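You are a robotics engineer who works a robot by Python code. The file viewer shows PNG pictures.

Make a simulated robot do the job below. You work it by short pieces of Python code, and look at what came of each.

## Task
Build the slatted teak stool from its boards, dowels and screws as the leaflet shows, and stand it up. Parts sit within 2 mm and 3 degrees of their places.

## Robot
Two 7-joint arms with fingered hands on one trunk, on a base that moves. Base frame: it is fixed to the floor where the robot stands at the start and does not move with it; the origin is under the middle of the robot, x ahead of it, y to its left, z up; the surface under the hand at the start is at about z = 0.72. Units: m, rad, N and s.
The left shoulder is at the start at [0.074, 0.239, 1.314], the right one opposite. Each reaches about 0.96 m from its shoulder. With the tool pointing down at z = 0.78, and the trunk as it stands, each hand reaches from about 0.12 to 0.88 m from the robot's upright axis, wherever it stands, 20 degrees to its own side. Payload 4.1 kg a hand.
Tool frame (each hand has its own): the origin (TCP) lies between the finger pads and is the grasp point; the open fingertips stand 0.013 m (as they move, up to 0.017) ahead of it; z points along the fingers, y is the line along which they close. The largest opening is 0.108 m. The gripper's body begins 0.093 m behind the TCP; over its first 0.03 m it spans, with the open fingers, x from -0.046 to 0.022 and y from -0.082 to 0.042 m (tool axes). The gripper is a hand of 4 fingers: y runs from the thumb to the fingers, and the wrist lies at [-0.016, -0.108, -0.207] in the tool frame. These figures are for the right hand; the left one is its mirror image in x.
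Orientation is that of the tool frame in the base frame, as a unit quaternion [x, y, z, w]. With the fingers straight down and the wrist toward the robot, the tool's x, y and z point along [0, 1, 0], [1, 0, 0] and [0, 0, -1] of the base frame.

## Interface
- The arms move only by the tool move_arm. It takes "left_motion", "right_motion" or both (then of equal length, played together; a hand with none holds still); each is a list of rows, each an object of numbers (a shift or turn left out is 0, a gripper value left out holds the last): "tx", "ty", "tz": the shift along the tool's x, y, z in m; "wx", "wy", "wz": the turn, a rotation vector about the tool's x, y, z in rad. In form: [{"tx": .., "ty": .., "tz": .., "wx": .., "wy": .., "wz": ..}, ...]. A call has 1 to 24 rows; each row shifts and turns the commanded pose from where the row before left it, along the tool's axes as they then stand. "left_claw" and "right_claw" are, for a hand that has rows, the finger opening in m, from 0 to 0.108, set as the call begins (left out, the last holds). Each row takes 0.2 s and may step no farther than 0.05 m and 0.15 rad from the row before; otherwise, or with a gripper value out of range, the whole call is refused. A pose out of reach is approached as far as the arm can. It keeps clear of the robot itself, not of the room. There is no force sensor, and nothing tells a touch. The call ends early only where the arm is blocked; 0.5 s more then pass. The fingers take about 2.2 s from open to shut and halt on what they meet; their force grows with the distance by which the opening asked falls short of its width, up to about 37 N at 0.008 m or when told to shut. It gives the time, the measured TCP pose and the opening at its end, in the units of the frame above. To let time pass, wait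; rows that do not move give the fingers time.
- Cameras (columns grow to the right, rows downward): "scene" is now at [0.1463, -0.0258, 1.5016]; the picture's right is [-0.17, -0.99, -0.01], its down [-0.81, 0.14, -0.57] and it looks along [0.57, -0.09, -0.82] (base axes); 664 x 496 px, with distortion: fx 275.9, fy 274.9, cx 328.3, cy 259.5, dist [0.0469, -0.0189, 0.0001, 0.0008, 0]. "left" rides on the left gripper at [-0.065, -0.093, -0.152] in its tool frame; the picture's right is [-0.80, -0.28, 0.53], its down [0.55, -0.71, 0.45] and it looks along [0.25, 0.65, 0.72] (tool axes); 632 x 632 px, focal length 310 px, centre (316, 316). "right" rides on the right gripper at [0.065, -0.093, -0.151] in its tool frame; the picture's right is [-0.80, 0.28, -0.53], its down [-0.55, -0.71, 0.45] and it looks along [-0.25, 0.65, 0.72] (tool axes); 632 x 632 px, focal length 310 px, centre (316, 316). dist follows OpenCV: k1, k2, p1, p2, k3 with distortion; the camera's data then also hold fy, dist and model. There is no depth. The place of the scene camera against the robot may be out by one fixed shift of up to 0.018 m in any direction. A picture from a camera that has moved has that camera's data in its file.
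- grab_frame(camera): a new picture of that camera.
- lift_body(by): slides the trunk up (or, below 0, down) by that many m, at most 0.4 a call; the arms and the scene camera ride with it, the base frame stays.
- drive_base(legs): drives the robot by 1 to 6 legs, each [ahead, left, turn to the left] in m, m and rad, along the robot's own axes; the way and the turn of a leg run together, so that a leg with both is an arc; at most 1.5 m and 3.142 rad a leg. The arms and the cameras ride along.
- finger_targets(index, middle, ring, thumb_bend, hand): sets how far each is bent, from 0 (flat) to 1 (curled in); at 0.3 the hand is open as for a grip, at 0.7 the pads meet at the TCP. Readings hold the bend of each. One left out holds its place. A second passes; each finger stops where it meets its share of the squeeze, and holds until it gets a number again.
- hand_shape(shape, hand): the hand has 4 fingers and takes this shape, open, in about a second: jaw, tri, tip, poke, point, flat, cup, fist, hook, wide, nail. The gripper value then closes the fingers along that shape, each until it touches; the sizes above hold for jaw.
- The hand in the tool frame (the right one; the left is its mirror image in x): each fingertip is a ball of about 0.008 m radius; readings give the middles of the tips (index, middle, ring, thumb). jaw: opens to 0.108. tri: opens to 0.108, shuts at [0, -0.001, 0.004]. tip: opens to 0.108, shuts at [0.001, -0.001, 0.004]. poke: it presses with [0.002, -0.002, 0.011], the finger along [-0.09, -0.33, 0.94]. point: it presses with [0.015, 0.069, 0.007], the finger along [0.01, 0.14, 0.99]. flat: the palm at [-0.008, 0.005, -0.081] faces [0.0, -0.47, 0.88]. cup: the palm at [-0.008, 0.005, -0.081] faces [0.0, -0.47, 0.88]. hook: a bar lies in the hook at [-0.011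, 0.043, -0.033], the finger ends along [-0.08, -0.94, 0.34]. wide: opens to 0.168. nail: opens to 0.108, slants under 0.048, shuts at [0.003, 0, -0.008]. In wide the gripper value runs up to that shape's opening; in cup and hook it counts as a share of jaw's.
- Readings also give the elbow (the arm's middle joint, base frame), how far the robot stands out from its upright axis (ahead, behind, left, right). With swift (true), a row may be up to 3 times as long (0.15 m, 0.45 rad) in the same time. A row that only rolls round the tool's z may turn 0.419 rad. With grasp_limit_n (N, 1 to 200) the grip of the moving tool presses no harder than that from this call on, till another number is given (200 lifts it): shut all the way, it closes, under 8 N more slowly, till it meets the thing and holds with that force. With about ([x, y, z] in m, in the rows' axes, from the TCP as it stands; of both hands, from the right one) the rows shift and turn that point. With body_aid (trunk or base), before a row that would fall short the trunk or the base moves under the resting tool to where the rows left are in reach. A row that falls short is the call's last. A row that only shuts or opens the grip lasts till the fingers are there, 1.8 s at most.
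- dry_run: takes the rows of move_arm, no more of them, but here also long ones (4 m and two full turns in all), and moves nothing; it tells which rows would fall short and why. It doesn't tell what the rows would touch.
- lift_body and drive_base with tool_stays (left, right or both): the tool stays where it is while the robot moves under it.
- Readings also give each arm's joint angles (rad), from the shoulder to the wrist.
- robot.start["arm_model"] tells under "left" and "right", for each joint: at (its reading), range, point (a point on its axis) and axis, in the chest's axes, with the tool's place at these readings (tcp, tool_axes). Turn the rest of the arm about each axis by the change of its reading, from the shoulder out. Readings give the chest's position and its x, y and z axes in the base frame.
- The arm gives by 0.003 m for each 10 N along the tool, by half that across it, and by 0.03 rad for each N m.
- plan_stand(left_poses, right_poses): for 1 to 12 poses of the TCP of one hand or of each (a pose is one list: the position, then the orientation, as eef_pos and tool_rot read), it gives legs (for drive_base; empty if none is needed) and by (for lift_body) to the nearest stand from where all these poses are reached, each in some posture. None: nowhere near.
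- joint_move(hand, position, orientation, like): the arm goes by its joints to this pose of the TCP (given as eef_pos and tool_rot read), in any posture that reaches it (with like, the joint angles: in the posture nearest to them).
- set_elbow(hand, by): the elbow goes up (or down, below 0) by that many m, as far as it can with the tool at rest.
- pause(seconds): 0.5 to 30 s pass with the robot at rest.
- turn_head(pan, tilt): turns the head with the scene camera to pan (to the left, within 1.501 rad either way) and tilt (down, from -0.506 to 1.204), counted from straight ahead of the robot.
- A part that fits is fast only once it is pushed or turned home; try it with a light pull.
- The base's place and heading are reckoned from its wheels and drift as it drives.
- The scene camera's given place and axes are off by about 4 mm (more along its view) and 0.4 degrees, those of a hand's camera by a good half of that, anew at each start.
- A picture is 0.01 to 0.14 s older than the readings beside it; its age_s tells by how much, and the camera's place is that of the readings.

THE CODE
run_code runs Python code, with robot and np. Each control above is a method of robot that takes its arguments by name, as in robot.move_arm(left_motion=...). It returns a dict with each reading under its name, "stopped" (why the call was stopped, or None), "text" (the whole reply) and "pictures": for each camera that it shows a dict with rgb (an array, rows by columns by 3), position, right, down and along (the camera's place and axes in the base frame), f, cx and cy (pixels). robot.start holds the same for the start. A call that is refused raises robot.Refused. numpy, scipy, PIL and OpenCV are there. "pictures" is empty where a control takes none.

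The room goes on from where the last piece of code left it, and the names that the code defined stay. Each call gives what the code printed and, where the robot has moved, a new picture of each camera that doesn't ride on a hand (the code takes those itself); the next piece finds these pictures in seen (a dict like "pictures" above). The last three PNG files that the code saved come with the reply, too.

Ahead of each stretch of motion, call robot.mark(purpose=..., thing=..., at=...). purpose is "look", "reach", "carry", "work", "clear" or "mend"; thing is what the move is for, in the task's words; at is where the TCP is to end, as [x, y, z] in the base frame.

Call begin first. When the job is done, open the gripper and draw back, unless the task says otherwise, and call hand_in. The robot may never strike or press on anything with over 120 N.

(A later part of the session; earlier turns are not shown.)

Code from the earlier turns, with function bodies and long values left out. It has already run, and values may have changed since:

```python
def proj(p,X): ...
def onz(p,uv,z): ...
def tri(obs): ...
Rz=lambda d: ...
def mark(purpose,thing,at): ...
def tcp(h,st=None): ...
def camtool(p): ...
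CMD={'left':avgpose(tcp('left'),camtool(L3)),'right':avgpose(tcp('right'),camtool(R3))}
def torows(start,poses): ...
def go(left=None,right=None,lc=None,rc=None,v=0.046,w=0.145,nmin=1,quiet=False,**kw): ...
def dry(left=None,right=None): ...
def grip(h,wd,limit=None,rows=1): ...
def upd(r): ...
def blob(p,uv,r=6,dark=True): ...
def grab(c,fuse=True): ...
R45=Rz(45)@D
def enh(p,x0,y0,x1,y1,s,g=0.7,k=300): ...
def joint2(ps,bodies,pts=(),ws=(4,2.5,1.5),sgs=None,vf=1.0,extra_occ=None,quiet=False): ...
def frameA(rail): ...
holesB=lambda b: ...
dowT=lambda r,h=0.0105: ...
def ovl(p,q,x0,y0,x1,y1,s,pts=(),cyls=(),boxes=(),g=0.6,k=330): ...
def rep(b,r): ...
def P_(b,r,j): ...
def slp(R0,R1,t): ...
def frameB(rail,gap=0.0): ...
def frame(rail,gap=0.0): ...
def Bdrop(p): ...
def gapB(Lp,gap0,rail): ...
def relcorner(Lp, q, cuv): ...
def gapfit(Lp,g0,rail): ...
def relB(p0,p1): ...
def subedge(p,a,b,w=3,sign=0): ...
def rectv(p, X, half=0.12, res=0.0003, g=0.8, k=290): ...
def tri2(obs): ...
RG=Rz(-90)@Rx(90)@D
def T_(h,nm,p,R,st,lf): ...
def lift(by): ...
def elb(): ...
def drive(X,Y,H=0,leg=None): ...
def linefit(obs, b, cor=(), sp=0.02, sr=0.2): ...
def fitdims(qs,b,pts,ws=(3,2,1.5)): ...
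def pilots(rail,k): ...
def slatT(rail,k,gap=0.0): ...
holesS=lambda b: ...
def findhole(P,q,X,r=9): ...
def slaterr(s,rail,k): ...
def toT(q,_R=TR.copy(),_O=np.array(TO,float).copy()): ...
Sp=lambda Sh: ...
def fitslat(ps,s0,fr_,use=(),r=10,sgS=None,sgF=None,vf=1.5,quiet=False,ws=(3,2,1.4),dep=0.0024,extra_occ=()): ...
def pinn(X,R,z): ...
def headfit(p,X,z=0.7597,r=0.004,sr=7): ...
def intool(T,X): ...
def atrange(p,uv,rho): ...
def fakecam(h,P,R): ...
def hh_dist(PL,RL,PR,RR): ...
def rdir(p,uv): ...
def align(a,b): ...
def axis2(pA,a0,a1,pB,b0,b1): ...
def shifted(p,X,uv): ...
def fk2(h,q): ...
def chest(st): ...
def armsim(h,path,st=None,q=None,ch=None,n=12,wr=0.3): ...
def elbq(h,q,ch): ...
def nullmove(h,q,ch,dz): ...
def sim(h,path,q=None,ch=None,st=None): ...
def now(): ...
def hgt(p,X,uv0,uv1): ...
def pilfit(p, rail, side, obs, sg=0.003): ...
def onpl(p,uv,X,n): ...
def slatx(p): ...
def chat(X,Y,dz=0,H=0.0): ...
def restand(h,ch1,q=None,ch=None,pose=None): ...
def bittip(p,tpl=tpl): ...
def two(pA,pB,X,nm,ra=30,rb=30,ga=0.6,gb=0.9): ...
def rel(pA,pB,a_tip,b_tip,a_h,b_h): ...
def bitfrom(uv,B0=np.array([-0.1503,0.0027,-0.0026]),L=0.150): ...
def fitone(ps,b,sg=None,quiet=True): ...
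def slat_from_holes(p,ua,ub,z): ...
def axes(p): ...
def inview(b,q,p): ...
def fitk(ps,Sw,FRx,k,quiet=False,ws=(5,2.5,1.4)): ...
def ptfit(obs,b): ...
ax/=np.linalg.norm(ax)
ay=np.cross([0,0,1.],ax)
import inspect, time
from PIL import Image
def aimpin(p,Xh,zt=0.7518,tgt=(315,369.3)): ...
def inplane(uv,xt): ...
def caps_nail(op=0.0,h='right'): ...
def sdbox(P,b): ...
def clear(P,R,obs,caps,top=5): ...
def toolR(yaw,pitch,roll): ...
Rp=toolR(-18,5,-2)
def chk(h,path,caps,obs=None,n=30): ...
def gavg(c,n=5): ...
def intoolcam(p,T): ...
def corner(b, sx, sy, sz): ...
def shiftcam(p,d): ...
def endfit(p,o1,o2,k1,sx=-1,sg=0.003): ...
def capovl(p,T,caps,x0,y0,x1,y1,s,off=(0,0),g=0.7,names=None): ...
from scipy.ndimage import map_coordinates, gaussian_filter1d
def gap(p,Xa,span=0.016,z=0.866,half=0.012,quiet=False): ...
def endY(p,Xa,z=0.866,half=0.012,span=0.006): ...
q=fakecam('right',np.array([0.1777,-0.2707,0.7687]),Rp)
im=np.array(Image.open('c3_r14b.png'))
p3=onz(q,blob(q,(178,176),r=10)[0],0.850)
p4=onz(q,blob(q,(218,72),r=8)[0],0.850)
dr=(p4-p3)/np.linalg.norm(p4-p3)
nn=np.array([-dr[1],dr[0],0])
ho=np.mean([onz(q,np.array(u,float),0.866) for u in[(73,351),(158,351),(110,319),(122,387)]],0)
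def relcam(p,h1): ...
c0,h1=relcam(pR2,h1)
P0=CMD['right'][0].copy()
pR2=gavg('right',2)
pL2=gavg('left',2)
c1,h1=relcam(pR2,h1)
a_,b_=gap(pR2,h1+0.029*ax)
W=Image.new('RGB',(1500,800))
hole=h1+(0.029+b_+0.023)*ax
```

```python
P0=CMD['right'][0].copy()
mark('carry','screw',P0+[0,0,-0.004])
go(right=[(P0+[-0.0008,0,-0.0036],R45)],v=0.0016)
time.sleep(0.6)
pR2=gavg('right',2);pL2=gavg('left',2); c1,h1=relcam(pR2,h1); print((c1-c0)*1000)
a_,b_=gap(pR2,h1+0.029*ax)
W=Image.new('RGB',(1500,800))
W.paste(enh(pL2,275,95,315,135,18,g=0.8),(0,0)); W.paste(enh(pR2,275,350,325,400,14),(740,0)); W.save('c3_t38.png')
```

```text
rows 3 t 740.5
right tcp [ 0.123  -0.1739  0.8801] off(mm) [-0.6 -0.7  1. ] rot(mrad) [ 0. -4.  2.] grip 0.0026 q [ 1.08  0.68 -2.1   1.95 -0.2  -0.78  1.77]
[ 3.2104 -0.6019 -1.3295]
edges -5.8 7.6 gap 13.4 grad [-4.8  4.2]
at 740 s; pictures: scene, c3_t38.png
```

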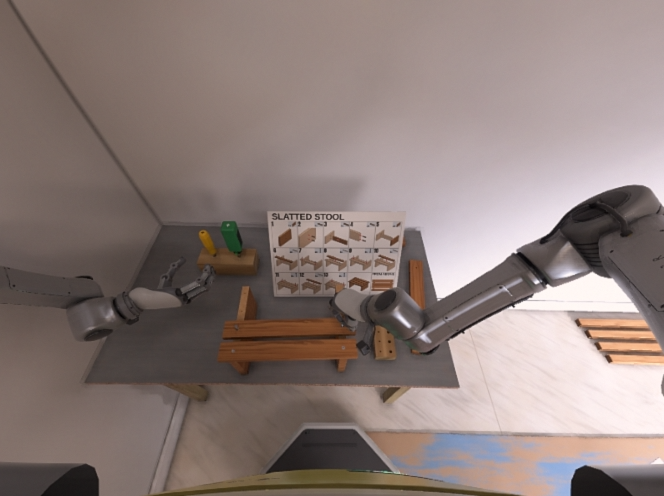

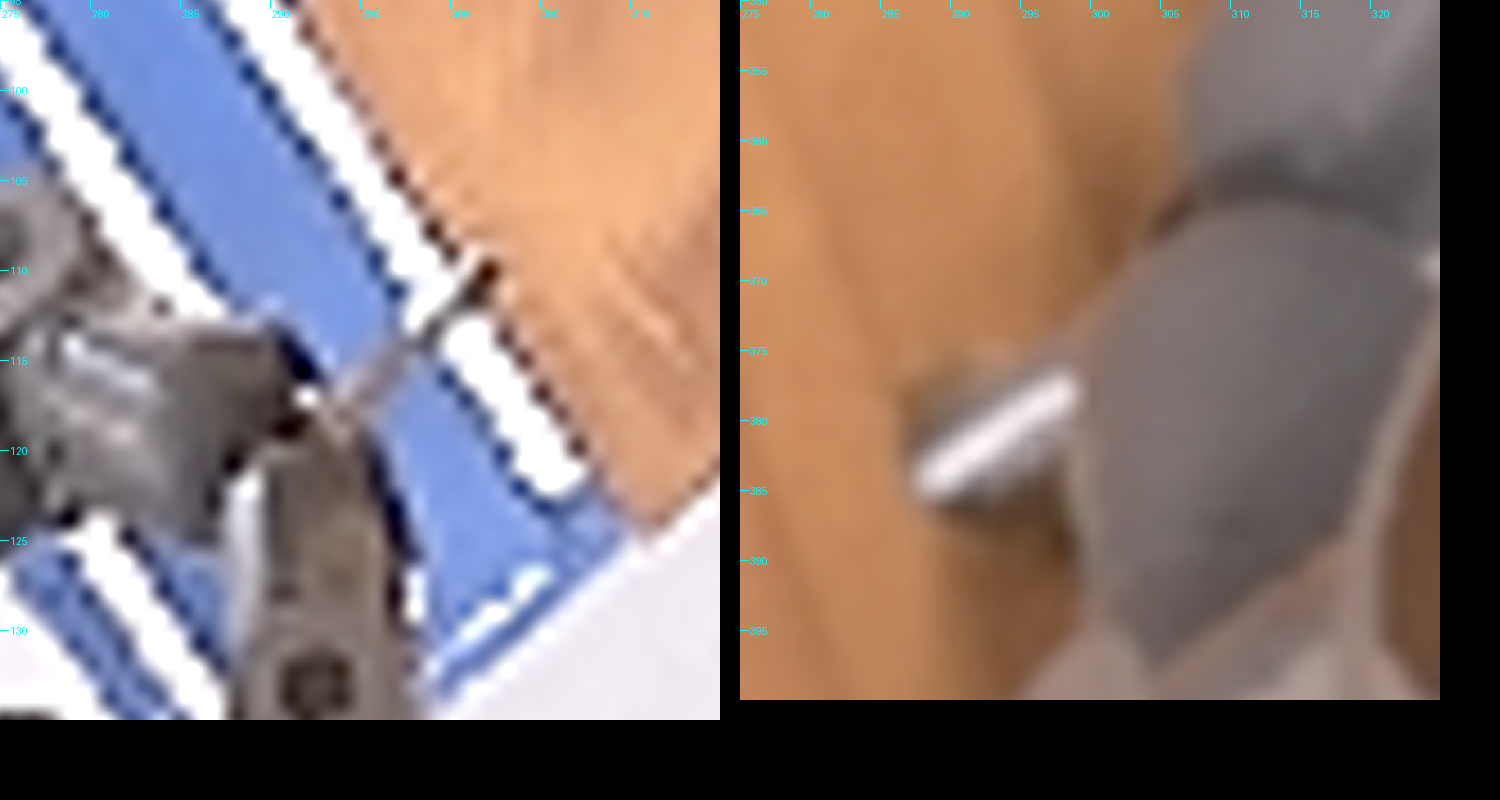

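```python
P0=CMD['right'][0].copy()
go(right=[(P0+[-0.0032,0.0002,-0.0012],R45)],v=0.0016)
time.sleep(0.6)
pR2=gavg('right',2);pL2=gavg('left',2); c1,h1=relcam(pR2,h1); print((c1-c0)*1000)
a_,b_=gap(pR2,h1+0.029*ax)
W=Image.new('RGB',(1500,800))
W.paste(enh(pL2,275,95,315,135,18,g=0.8),(0,0)); W.paste(enh(pR2,275,350,325,400,14),(740,0)); W.save('c3_t39.png')
```

```text
rows 3 t 741.3
right tcp [ 0.1228 -0.1733  0.8802] off(mm) [ 2.4 -0.4  2.3] rot(mrad) [ 3. -6.  2.] grip 0.0003 q [ 1.07  0.68 -2.1   1.95 -0.21 -0.79  1.77]
[ 0.604  -0.1206 -1.9499]
edges -5.9 6.7 gap 12.6 grad [-4.5  4.1]
at 741 s; pictures: scene, c3_t39.png
```

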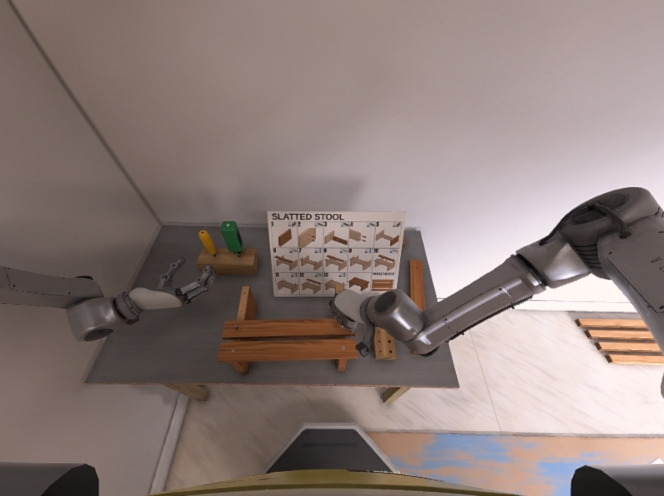

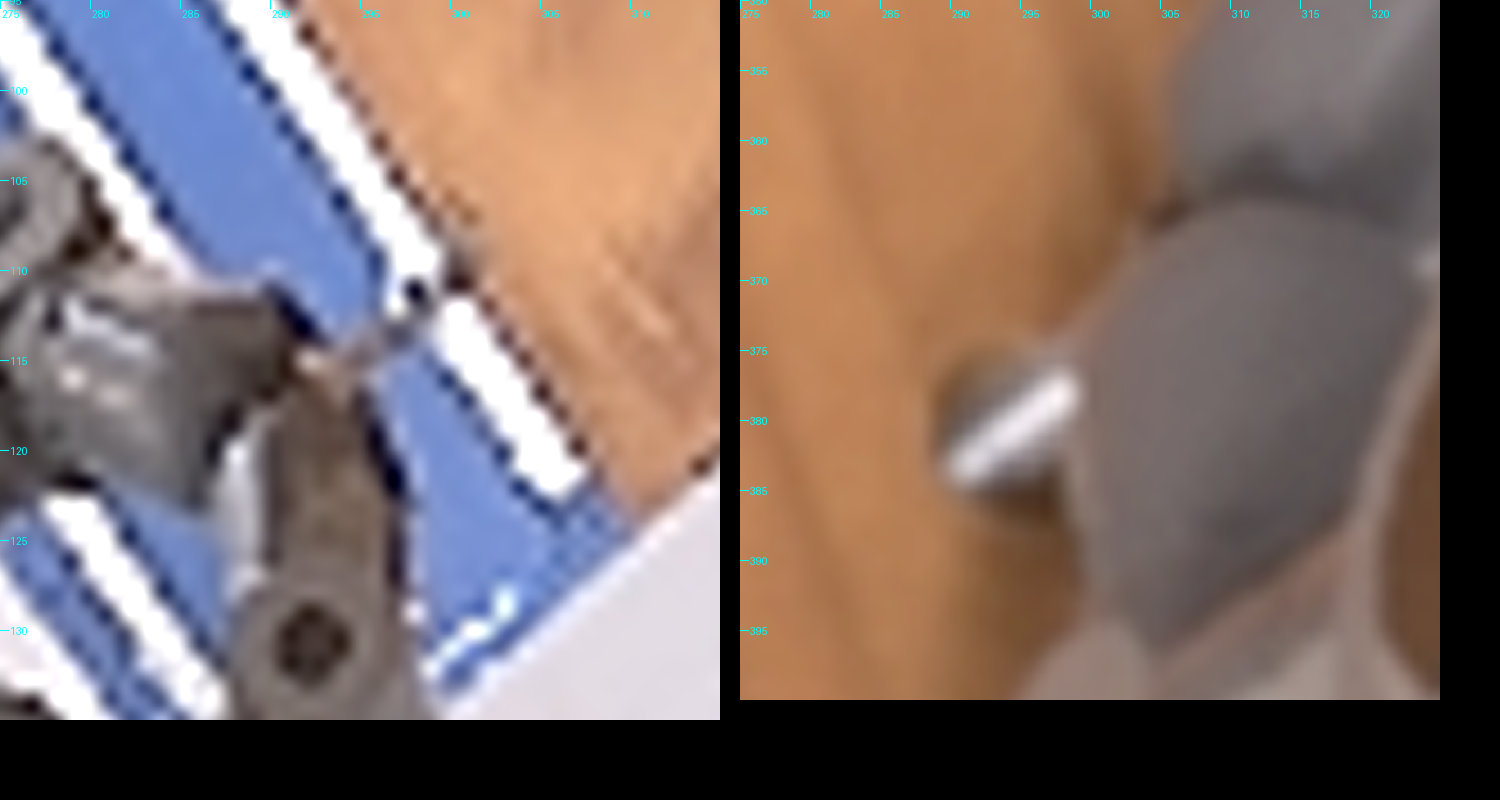

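```python
P0=CMD['right'][0].copy()
mark('clear','screw',[0.16,-0.32,0.915])
grip('right',0.02)
pathR=[(P0+[0.001,0,0.03],R45),(np.array([0.135,-0.23,0.918]),R45),(np.array([0.16,-0.32,0.915]),R45)]
pathL=[(np.array([0.275,0.195,0.925]),Rz(-8)@RG),(np.array([0.31,0.18,0.90]),RG),(np.array([0.352,0.179,0.893]),RG)]
sim('left',pathL+[(np.array([0.403,0.179,0.878]),RG),(np.array([0.403,0.179,0.955]),RG),(np.array([0.33,0.12,1.05]),Rz(-10)@RG),(np.array([0.17,-0.08,1.06]),Rz(-28)@RG),(np.array([0.121,-0.178,1.045]),Rz(-35)@RG),(np.array([0.121,-0.178,1.004]),Rz(-35)@RG),(np.array([0.11,0.11,1.047]),Rz(-12)@RG),(np.array([0.11,0.11,1.004]),Rz(-12)@RG)],st=now())
for PRv in [(0.15,-0.33,0.915),(0.16,-0.32,0.915),(0.18,-0.32,0.915),(0.208,-0.33,0.915)]:
    print(PRv,hh_dist(np.array([0.121,-0.178,1.01]),Rz(-35)@RG,np.array(PRv),R45),proj(fakecam('right',np.array(PRv),R45),np.array([0.118,-0.169,0.882])))
for PRv in [(0.143,-0.03,0.907),(0.125,-0.03,0.907),(0.11,-0.03,0.907)]:
    print(PRv,hh_dist(np.array([0.109,0.112,1.01]),Rz(-12)@RG,np.array(PRv),R45),proj(fakecam('right',np.array(PRv),R45),np.array([0.107,0.11,0.882])))
```

```text
right grip 0.0219 bend [0.71, 0.93, 0.95, 0.3] tips [[0.0021, 0.0171, -0.0083], [-0.0092, -0.0038, -0.0514], [-0.0272, -0.008, -0.0602], [0.0006, -0.0192, -0.0084]]
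  [0.275 0.195 0.925] [ 0.84  0.99 -2.    1.14 -1.91 -1.2   1.76] elb [0.004 0.384 1.261] wr [0.09 0.33 0.94] mg 0.57 j3
  [0.31 0.18 0.9 ] [ 0.78  0.89 -1.92  1.05 -1.77 -1.13  1.69] elb [0.009 0.359 1.228] wr [0.1  0.29 0.92] mg 0.64 j3
  [0.352 0.179 0.893] [ 0.81  0.81 -1.92  0.88 -1.79 -1.12  1.81] elb [0.025 0.332 1.217] wr [0.15 0.29 0.91] mg 0.64 j3
  [0.403 0.179 0.878] [ 0.82  0.65 -1.93  0.55 -1.83 -1.12  2.02] elb [0.041 0.28  1.189] wr [0.2  0.29 0.89] mg 0.51 j4
  [0.403 0.179 0.955] [ 0.94  0.87 -1.93  0.96 -1.78 -1.02  1.86] elb [0.047 0.341 1.264] wr [0.2  0.29 0.97] mg 0.64 j3
  [0.33 0.12 1.05] [ 1.09  1.1  -1.97  1.47 -1.83 -0.94  1.69] elb [0.031 0.393 1.351] wr [0.15 0.26 1.07] mg 0.60 j3
  [ 0.17 -0.08  1.06] [ 1.04  0.94 -1.95  1.85 -1.77 -0.8   1.25] elb [0.054 0.354 1.305] wr [0.04 0.11 1.08] mg 0.61 j3
  [ 0.121 -0.178  1.045] [ 0.99  0.73 -1.92  1.83 -1.7  -0.73  1.1 ] elb [0.075 0.293 1.255] wr [0.01 0.03 1.06] mg 0.64 j3
  [ 0.121 -0.178  1.004] [ 0.95  0.68 -1.95  1.71 -1.77 -0.78  1.17] elb [0.072 0.278 1.234] wr [0.01 0.03 1.02] mg 0.62 j3
  [0.11  0.11  1.047] [ 0.85  1.3  -2.05  1.94 -1.87 -1.07  1.23] elb [-0.054  0.451  1.335] wr [-0.07  0.26  1.06] mg 0.52 j3
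  [0.11  0.11  1.004] [ 0.79  1.21 -2.04  1.82 -1.88 -1.12  1.25] elb [-0.046  0.438  1.301] wr [-0.07  0.26  1.02] mg 0.52 j3
(0.15, -0.33, 0.915) 0.10400278606804858 [178.9682 200.7769]
(0.16, -0.32, 0.915) 0.10222710388400645 [167.8107 209.8313]
(0.18, -0.32, 0.915) 0.11649327056336621 [136.5427 206.7024]
(0.208, -0.33, 0.915) 0.14460101428491795 [ 83.5093 189.325 ]
(0.143, -0.03, 0.907) 0.09212530138547272 [182.5094 215.1608]
(0.125, -0.03, 0.907) 0.08287620731283149 [207.6059 217.4814]
(0.11, -0.03, 0.907) 0.07755403207585097 [226.6989 219.2468]
at 743 s; pictures: scene
```

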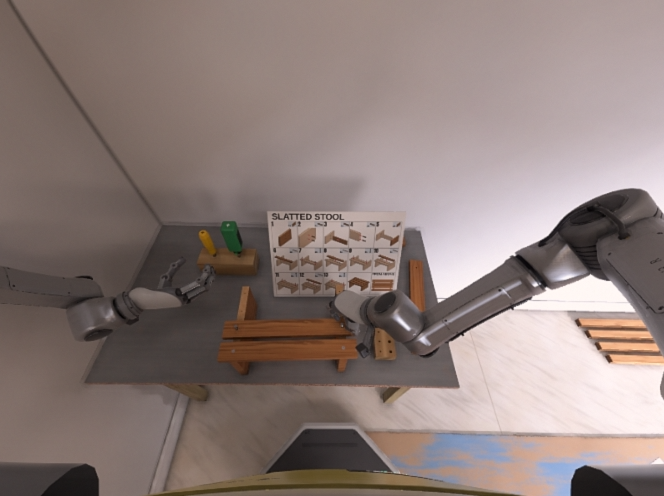

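```python
dry(left=pathL+[(np.array([0.403,0.179,0.878]),RG)])
mark('reach','cordless screwdriver',[0.403,0.179,0.878])
go(right=pathR,left=pathL,lc=0.075,v=0.03)
time.sleep(0.4)
pR2=gavg('right',2);pL2=gavg('left',2)
Image.fromarray(pL2['rgb']).resize((948,948),Image.LANCZOS).save('c3_l40.png')
Image.fromarray(pR2['rgb']).resize((948,948),Image.LANCZOS).save('c3_r40.png')
print(elb())
```

```text
6 every row is in reach
left fingertips at the last pose, as now bent (base frame): [[1.067, -0.109, 0.869], [1.067, -0.109, 0.888], [1.065, -0.106, 0.906], [1.139, -0.063, 0.884]]
rows 10 t 746.1
left tcp [0.3508 0.1786 0.892 ] off(mm) [-1.2 -0.4 -1. ] rot(mrad) [ 0. -3. -5.] grip 0.0733 q [ 0.78  0.82 -1.9   0.87 -1.82 -1.14  1.82]
right tcp [ 0.1593 -0.3202  0.9156] off(mm) [-0.7 -0.2  0.6] rot(mrad) [-4. -2.  2.] grip 0.0218 q [ 1.06  1.06 -2.06  1.96 -0.35 -0.45  1.74]
elbows [0.012 0.31  1.22 ] [ 0.023 -0.675  1.337]
None
at 746 s; pictures: scene, c3_l40.png, c3_r40.png
```

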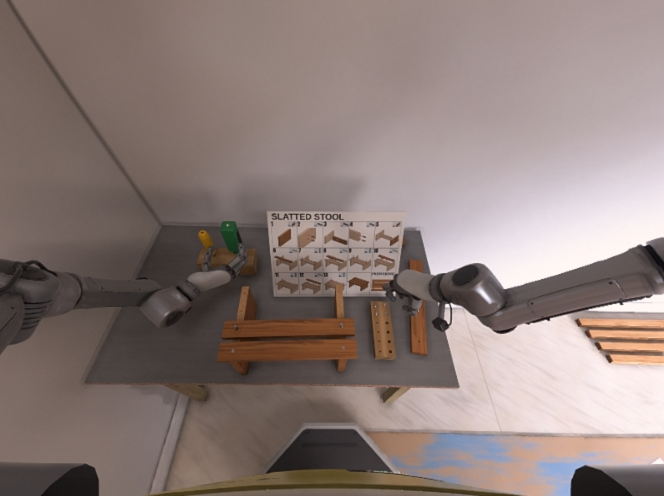

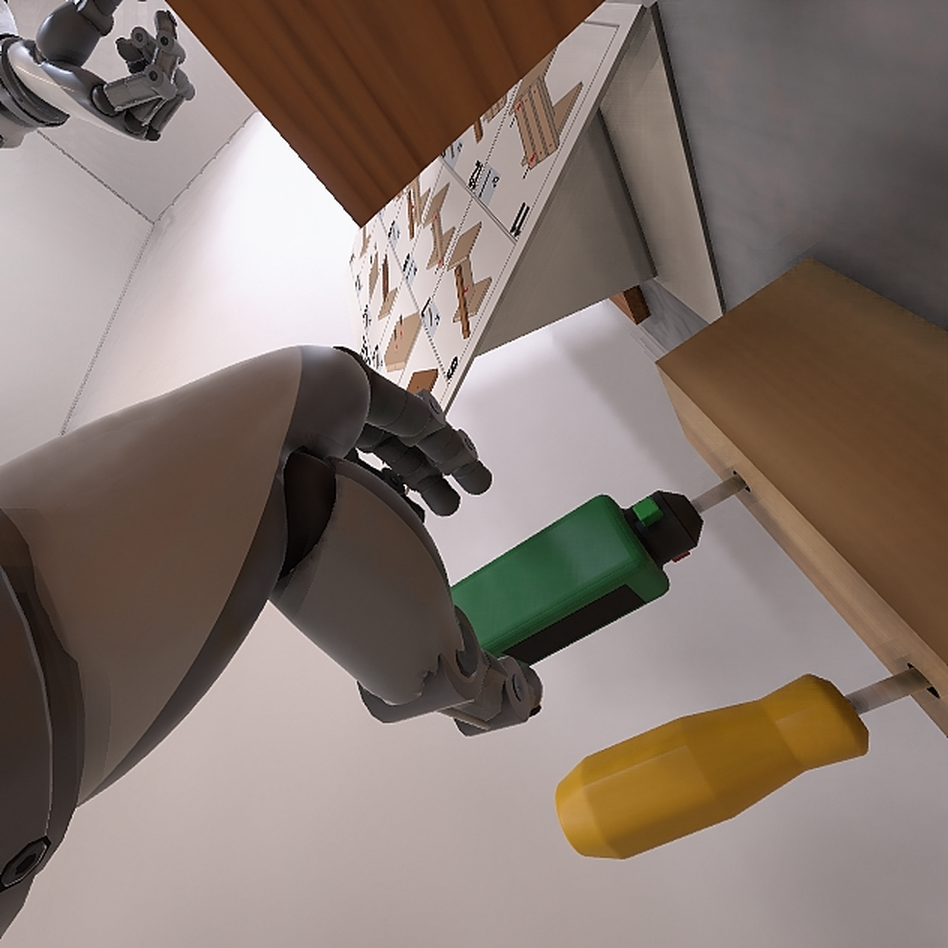

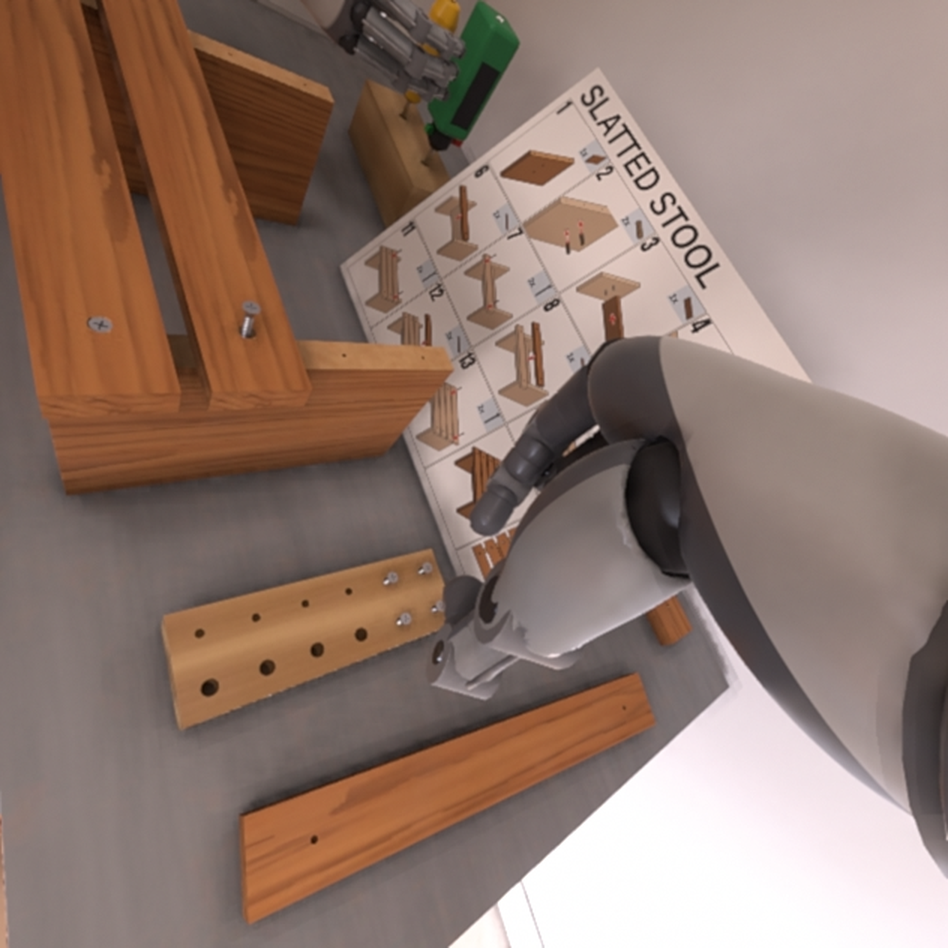

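```python
print('hole',onz(pL2,np.array([494,320.7]),0.788))
print('collar',tri([(pL2,(690/1.5,517/1.5)),(pR2,(439/1.5,141/1.5))]))
pS=grab('scene')
print('top',tri([(pR2,(499/1.5,19/1.5)),(pS,(228.3,224.8))]))
W=Image.new('RGB',(1500,800)); W.paste(enh(pR2,260,0,360,110,7),(0,0)); W.paste(enh(pS,190,210,265,280,10),(720,0)); W.save('c3_t41.png')
a_,b_=gap(pR2,headfit(pR2,onz(pR2,np.array([100/1.5,324/1.5]),0.866),z=0.866,sr=2)[0]+0.029*ax+0.03*ay)
```

```text
hole [0.4075 0.1749 0.788 ]
collar (array([0.4072, 0.1799, 0.8197]), [array([-5.8,  7.2]), array([-1.7,  3.5])])
top (array([0.4027, 0.1695, 0.9548]), [array([2.5, 0.2]), array([-0.5,  1.1])])
edges -5.8 6.6 gap 12.4 grad [-3.9  4.1]
at 746 s; pictures: c3_t41.png
```

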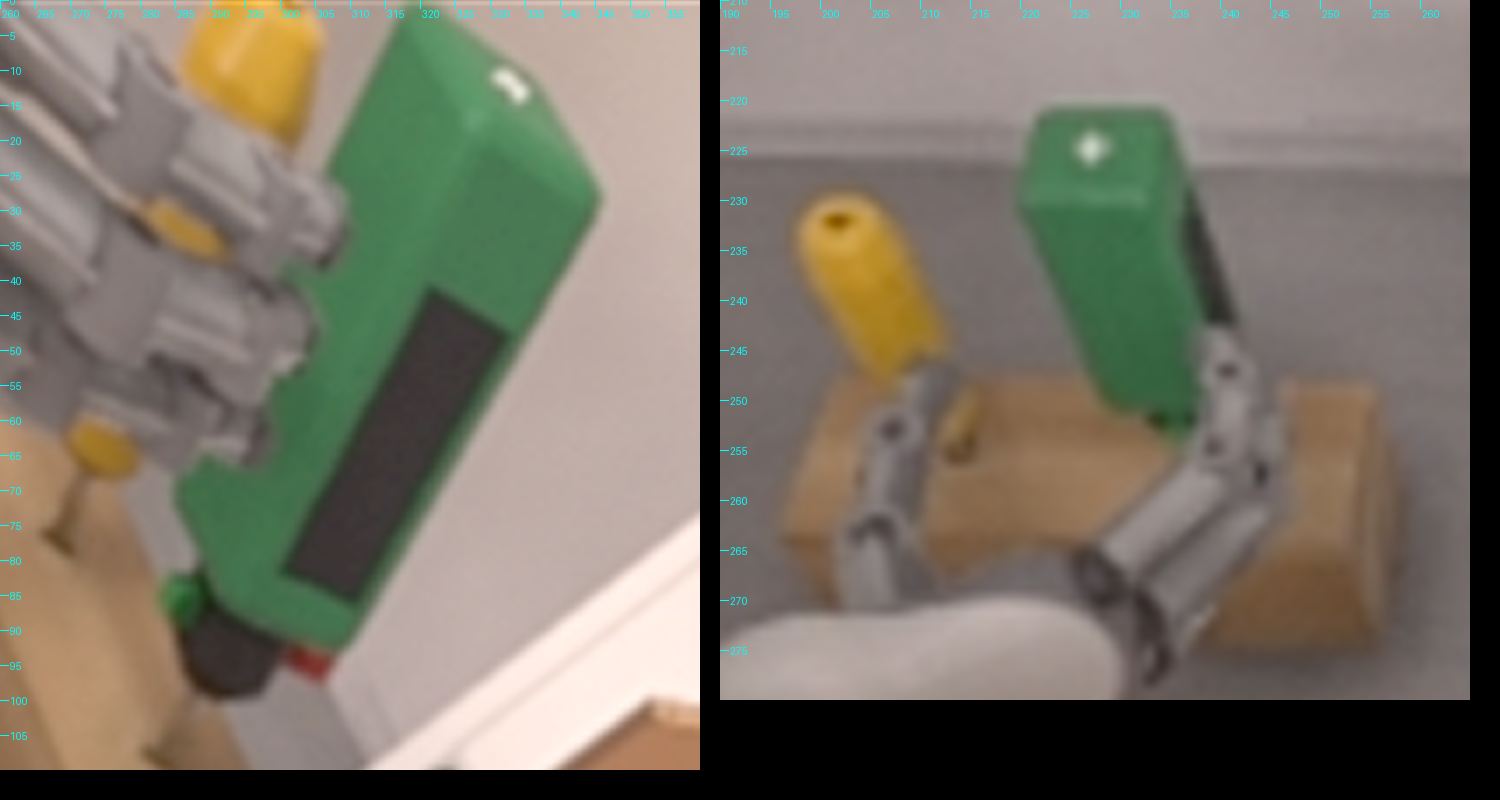

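```python
go(left=[(np.array([0.403,0.1785,0.878]),RG)],v=0.02)
r=grip('left',0.02,limit=200)
time.sleep(0.4)
mark('carry','cordless screwdriver',[0.121,-0.175,1.05])
go(left=[(np.array([0.403,0.1785,0.955]),RG)],v=0.02)
time.sleep(0.3)
pL2=gavg('left',2); print(now()['left_grip_width'],now()['left_fingertips'])
enh(pL2,300,150,632,482,3).save('c3_l42.png')
```

```text
rows 3 t 747.2
left tcp [0.4006 0.1774 0.8778] off(mm) [-2.4 -1.1 -0.2] rot(mrad) [-2. -5. -5.] grip 0.0733 q [ 0.79  0.66 -1.9   0.56 -1.86 -1.15  2.02]
left grip 0.0304 bend [0.57, 0.57, 0.57, 0.55] tips [[-0.0082, 0.025, 0.0043], [0.0096, 0.0248, 0.0038], [0.0278, 0.0252, 0.0], [0.0014, -0.0272, 0.0033]]
rows 5 t 750.5
left tcp [0.4024 0.1776 0.9554] off(mm) [-0.6 -0.9  0.4] rot(mrad) [-1. -2. -2.] grip 0.0299 q [ 0.93  0.88 -1.94  0.97 -1.77 -1.06  1.85]
0.0299 [[-0.0082, 0.025, 0.0043], [0.0096, 0.0248, 0.0038], [0.0278, 0.0252, 0.0], [0.0017, -0.0263, 0.0035]]
at 750 s; pictures: scene, c3_l42.png
```

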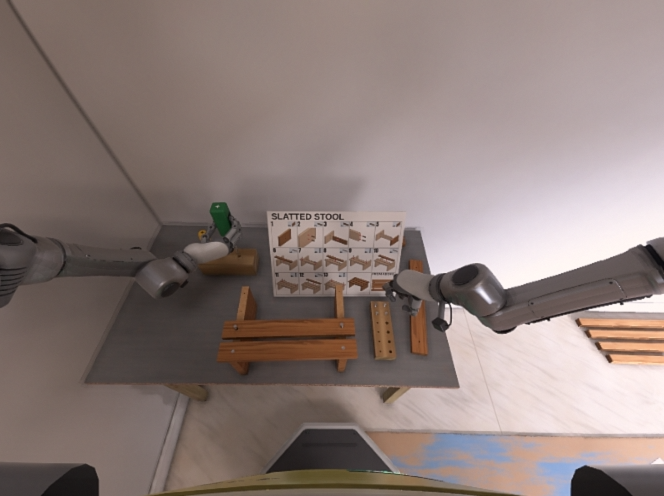

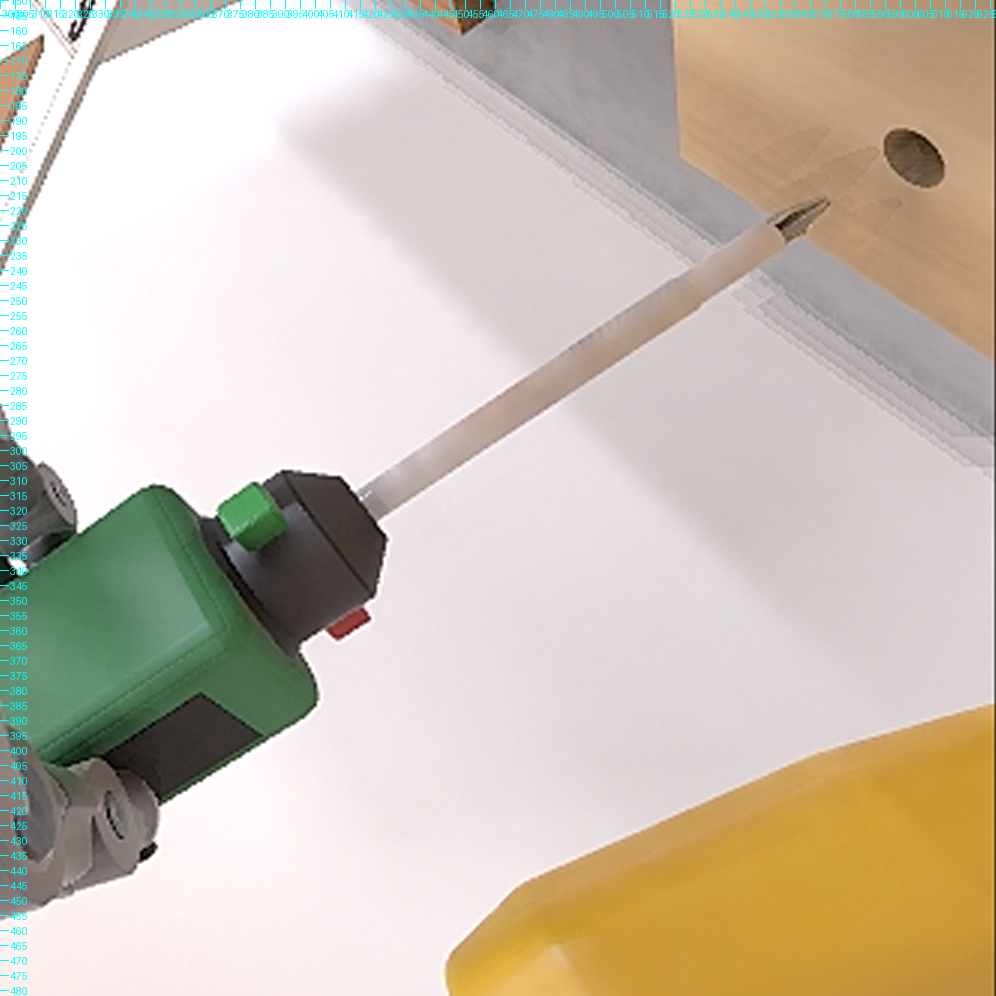

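```python
B=bitfrom((576,217.3),L=0.155); print(B)
HD=onz(pR2,headfit(pR2,onz(pR2,np.array([251/1.5,309/1.5]),0.882),z=0.882,sr=2)[1],0.882); print(HD)
R35=Rz(-35)@RG
Ph=HD+[0,0,0.012]-R35@B
path=[(np.array([0.37,0.168,1.02]),Rz(-3)@RG),(np.array([0.27,0.07,1.07]),Rz(-15)@RG),(np.array([0.155,-0.12,1.068]),Rz(-31)@RG),(Ph,R35)]
go(left=path)
time.sleep(0.5)
pR2=gavg('right',3);pL2=gavg('left',3)
two(pL2,pR2,HD+[0,0,0.004],'c3_t43.png',ra=36,rb=24,ga=0.8,gb=0.8)
```

```text
[-0.155   0.0045  0.0033]
[ 0.1176 -0.1637  0.882 ]
rows 14 t 754.5
left tcp [ 0.1148 -0.1561  1.0469] off(mm) [-2.6  2.  -2.1] rot(mrad) [ 2. -2. -3.] grip 0.0291 q [ 0.97  0.8  -1.95  1.87 -1.78 -0.76  1.13]
at 755 s; pictures: scene, c3_t43.png
```

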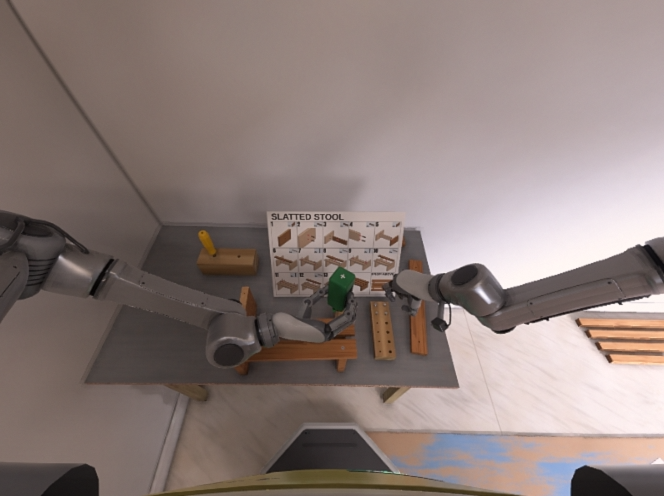

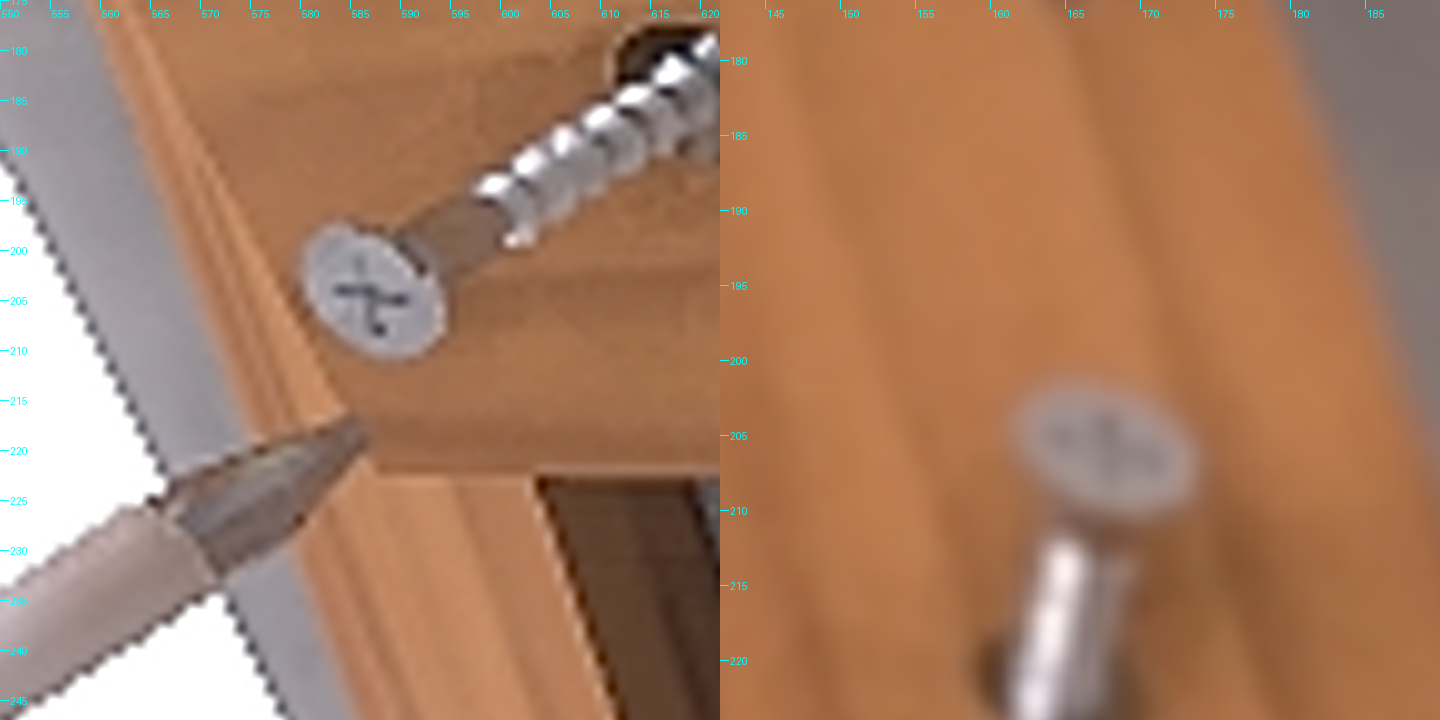

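```python
enh(pR2,135,135,215,225,11,g=0.8).save('c3_t44.png')
```

```text
at 755 s; pictures: c3_t44.png
```

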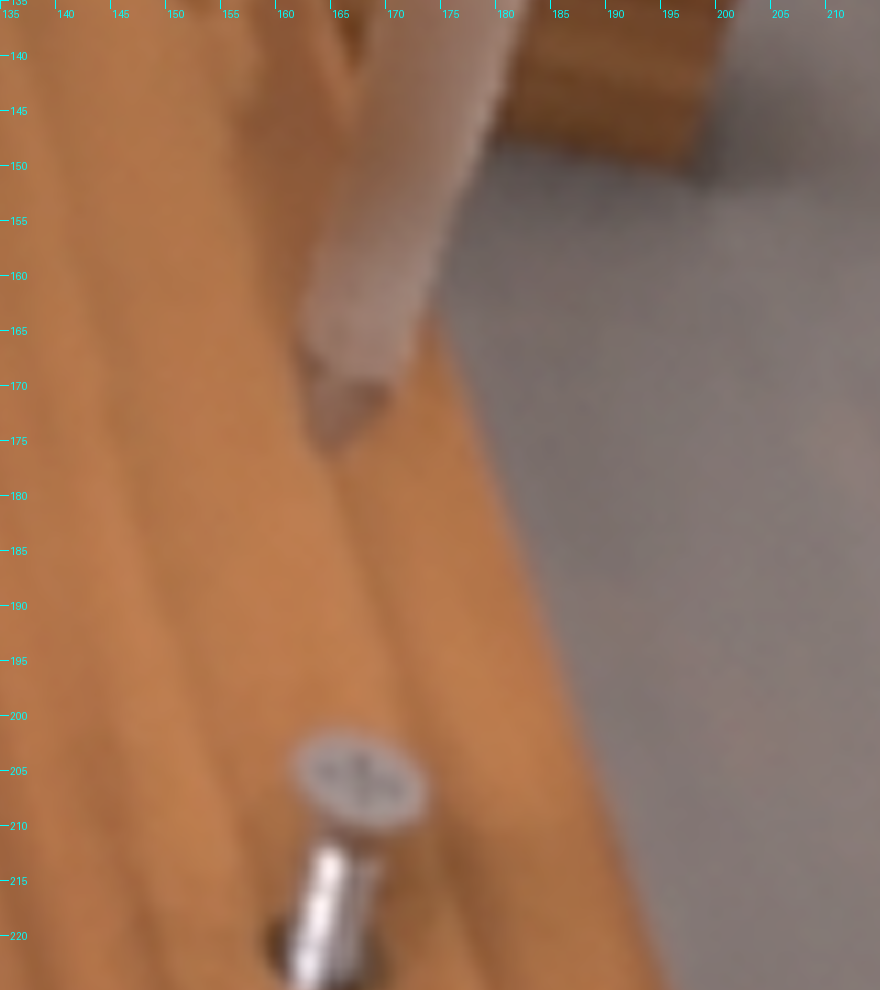

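```python
d,tp,hd=rel(pL2,pR2,(586.3,217.8),(164.7,176.3),(587.1,204.3),(167.7,205.8))
print('bit in tool',intool(camtool(pL2),tp))
a=axis2(pL2,(553,238.5),(586.3,217.8),pR2,(175.3,140),(164.7,176.3)); print(a,np.degrees(np.arccos(-a[2])))
P0=CMD['left'][0].copy()
dd=d+[0,0,0.003]
go(left=[(P0+[dd[0]*0.9,dd[1]*0.9,dd[2]*0.4],R35),(P0+dd-0.3*(P0-camtool(pL2)[0]),R35)],v=0.008)
time.sleep(0.5)
pR2=gavg('right',3);pL2=gavg('left',3)
two(pL2,pR2,hd+[0,0,0.002],'c3_t45.png',ra=30,rb=20,ga=0.8,gb=0.8)
```

```text
tip [ 0.1166 -0.1513  0.8946] head [ 0.1175 -0.1671  0.8828] head-tip mm [  0.9 -15.8 -11.8] res [-0.1  3.6 -2.2  0.7] [ 0.   2.9 -2.   0.6]
bit in tool [-0.1524 -0.0038 -0.0024]
[-0.0187  0.042  -0.9989] 2.6340593787976148
rows 4 t 755.8
left tcp [ 0.1168 -0.1732  1.0372] off(mm) [-1.1  0.1 -2.4] rot(mrad) [-1. -3. -3.] grip 0.0291 q [ 0.95  0.75 -1.93  1.84 -1.76 -0.75  1.11]
at 756 s; pictures: scene, c3_t45.png
```

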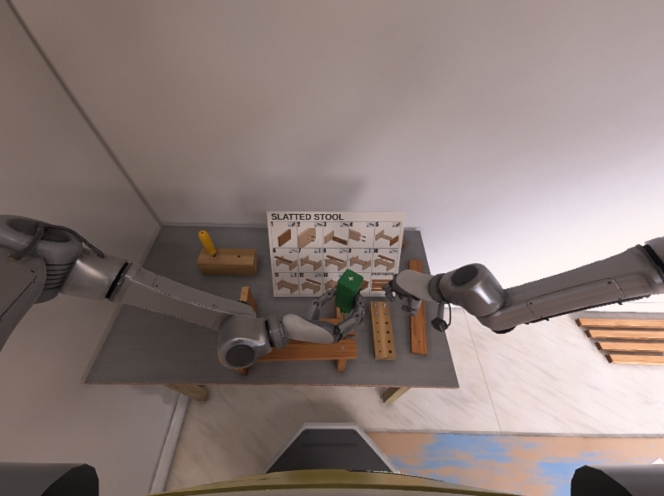

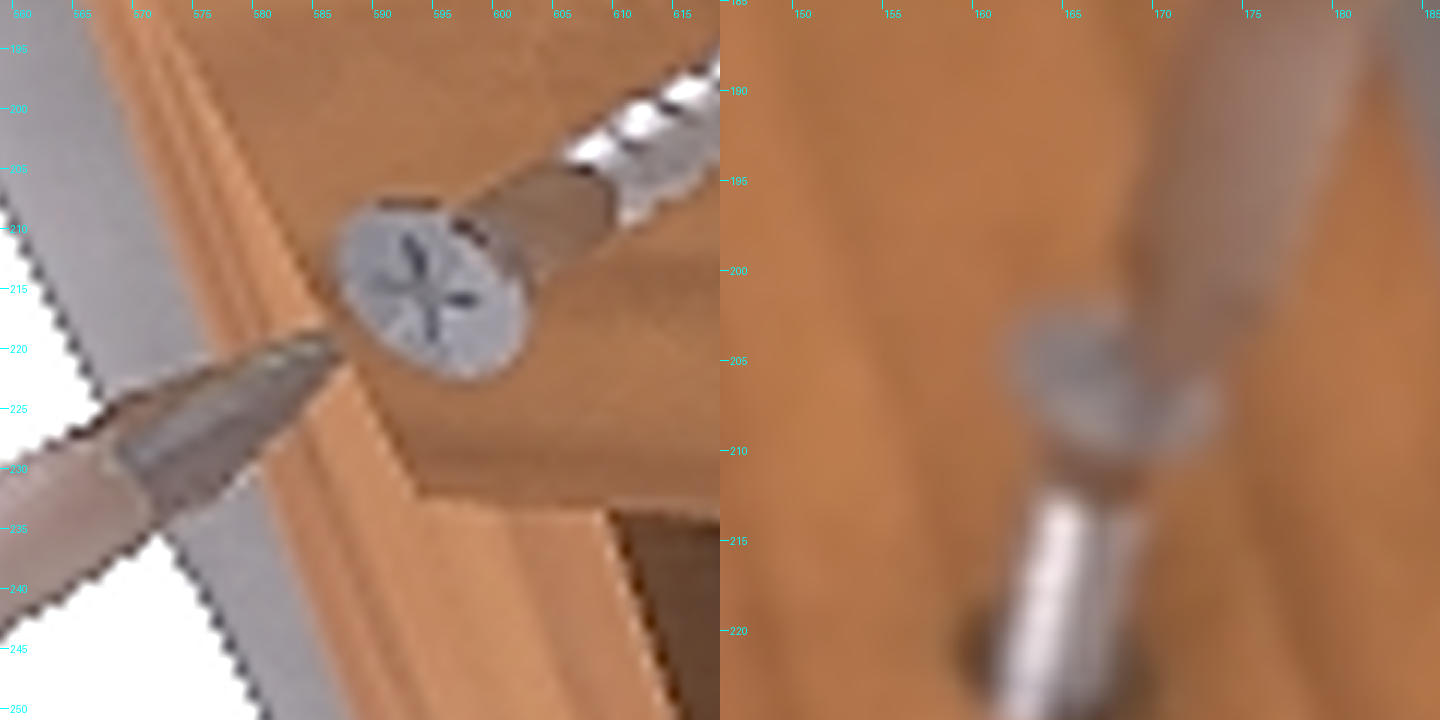

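```python
d,tp,hd=rel(pL2,pR2,(587.3,219.5),(169.6,207.8),(594.7,215.0),(167.7,205.8))
```

```text
tip [ 0.1186 -0.1696  0.8841] head [ 0.1178 -0.1667  0.8826] head-tip mm [-0.8  2.9 -1.5] res [-0.   2.  -1.2  0.4] [-0.   3.1 -1.9  0.6]
at 756 s; pictures: none, as the robot has not moved
```

```python
P0=CMD['left'][0].copy()
go(left=[(P0+[-0.0007,0.0025,0.0003],R35)],v=0.002)
time.sleep(0.5)
pR2=gavg('right',3);pL2=gavg('left',3)
two(pL2,pR2,hd+[0,0,0.002],'c3_t46.png',ra=30,rb=20,ga=0.8,gb=0.8)
```

```text
rows 2 t 756.7
left tcp [ 0.1158 -0.1704  1.0373] off(mm) [-1.5  0.4 -2.6] rot(mrad) [-1. -3. -3.] grip 0.0289 q [ 0.96  0.76 -1.93  1.84 -1.76 -0.75  1.11]
at 757 s; pictures: scene, c3_t46.png
```

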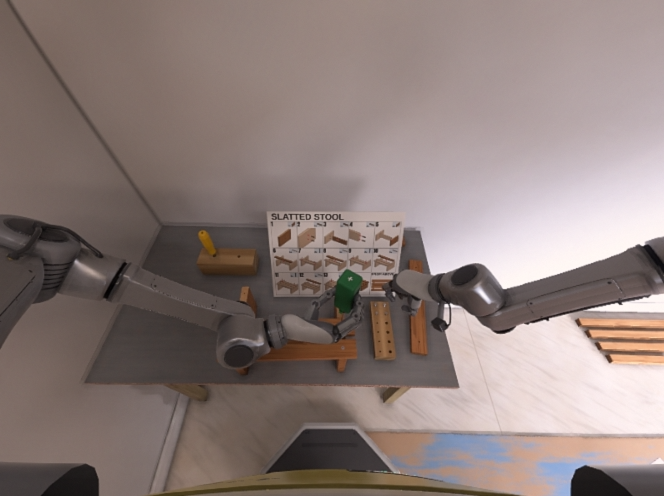

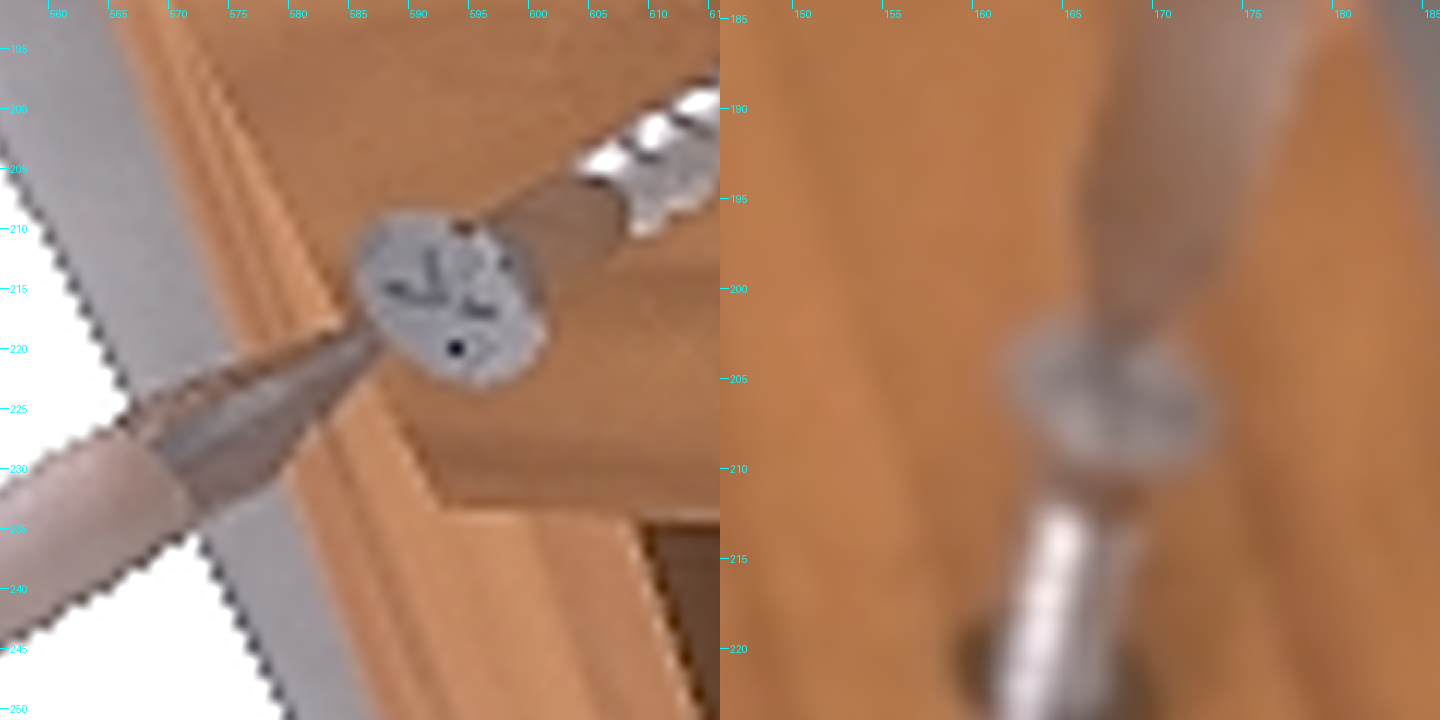

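```python
d,tp,hd=rel(pL2,pR2,(587.3,219.2),(168.2,203.8),(593.2,215.9),(167.7,205.8))
P0=CMD['left'][0].copy(); Z0=P0[2]+d[2]
mark('work','screw',P0+[0,0,-0.033])
def down(dz,step,R,dxy=(0,0)):
    n=int(round(dz/step)); P=CMD['left'][0].copy()
    pts=[(P+np.array([dxy[0]*min(1,(i+1)/2),dxy[1]*min(1,(i+1)/2),-dz*(i+1)/n]),R) for i in range(n)]
    r=upd(robot.move_arm(left_motion=torows(CMD['left'],pts))); CMD['left']=pts[-1]
    print('stopped',r.get('stopped'),'lag',np.round((tcp('left')[0]-CMD['left'][0])*1000,1)); return r
down(0.008,0.0015,R35,dxy=0.7*d[:2])
time.sleep(0.3)
pR2=gavg('right',1);pL2=gavg('left',1)
two(pL2,pR2,hd+[0,0,-0.004],'c3_t47.png',ra=36,rb=24,ga=0.8,gb=0.8)
```

```text
tip [ 0.1182 -0.1664  0.8843] head [ 0.1182 -0.1661  0.8819] head-tip mm [ 0.1  0.3 -2.4] res [-0.   2.2 -1.4  0.4] [-0.   2.4 -1.5  0.5]
stopped None lag [-1.9 -0.   0.2]
at 759 s; pictures: scene, c3_t47.png
```

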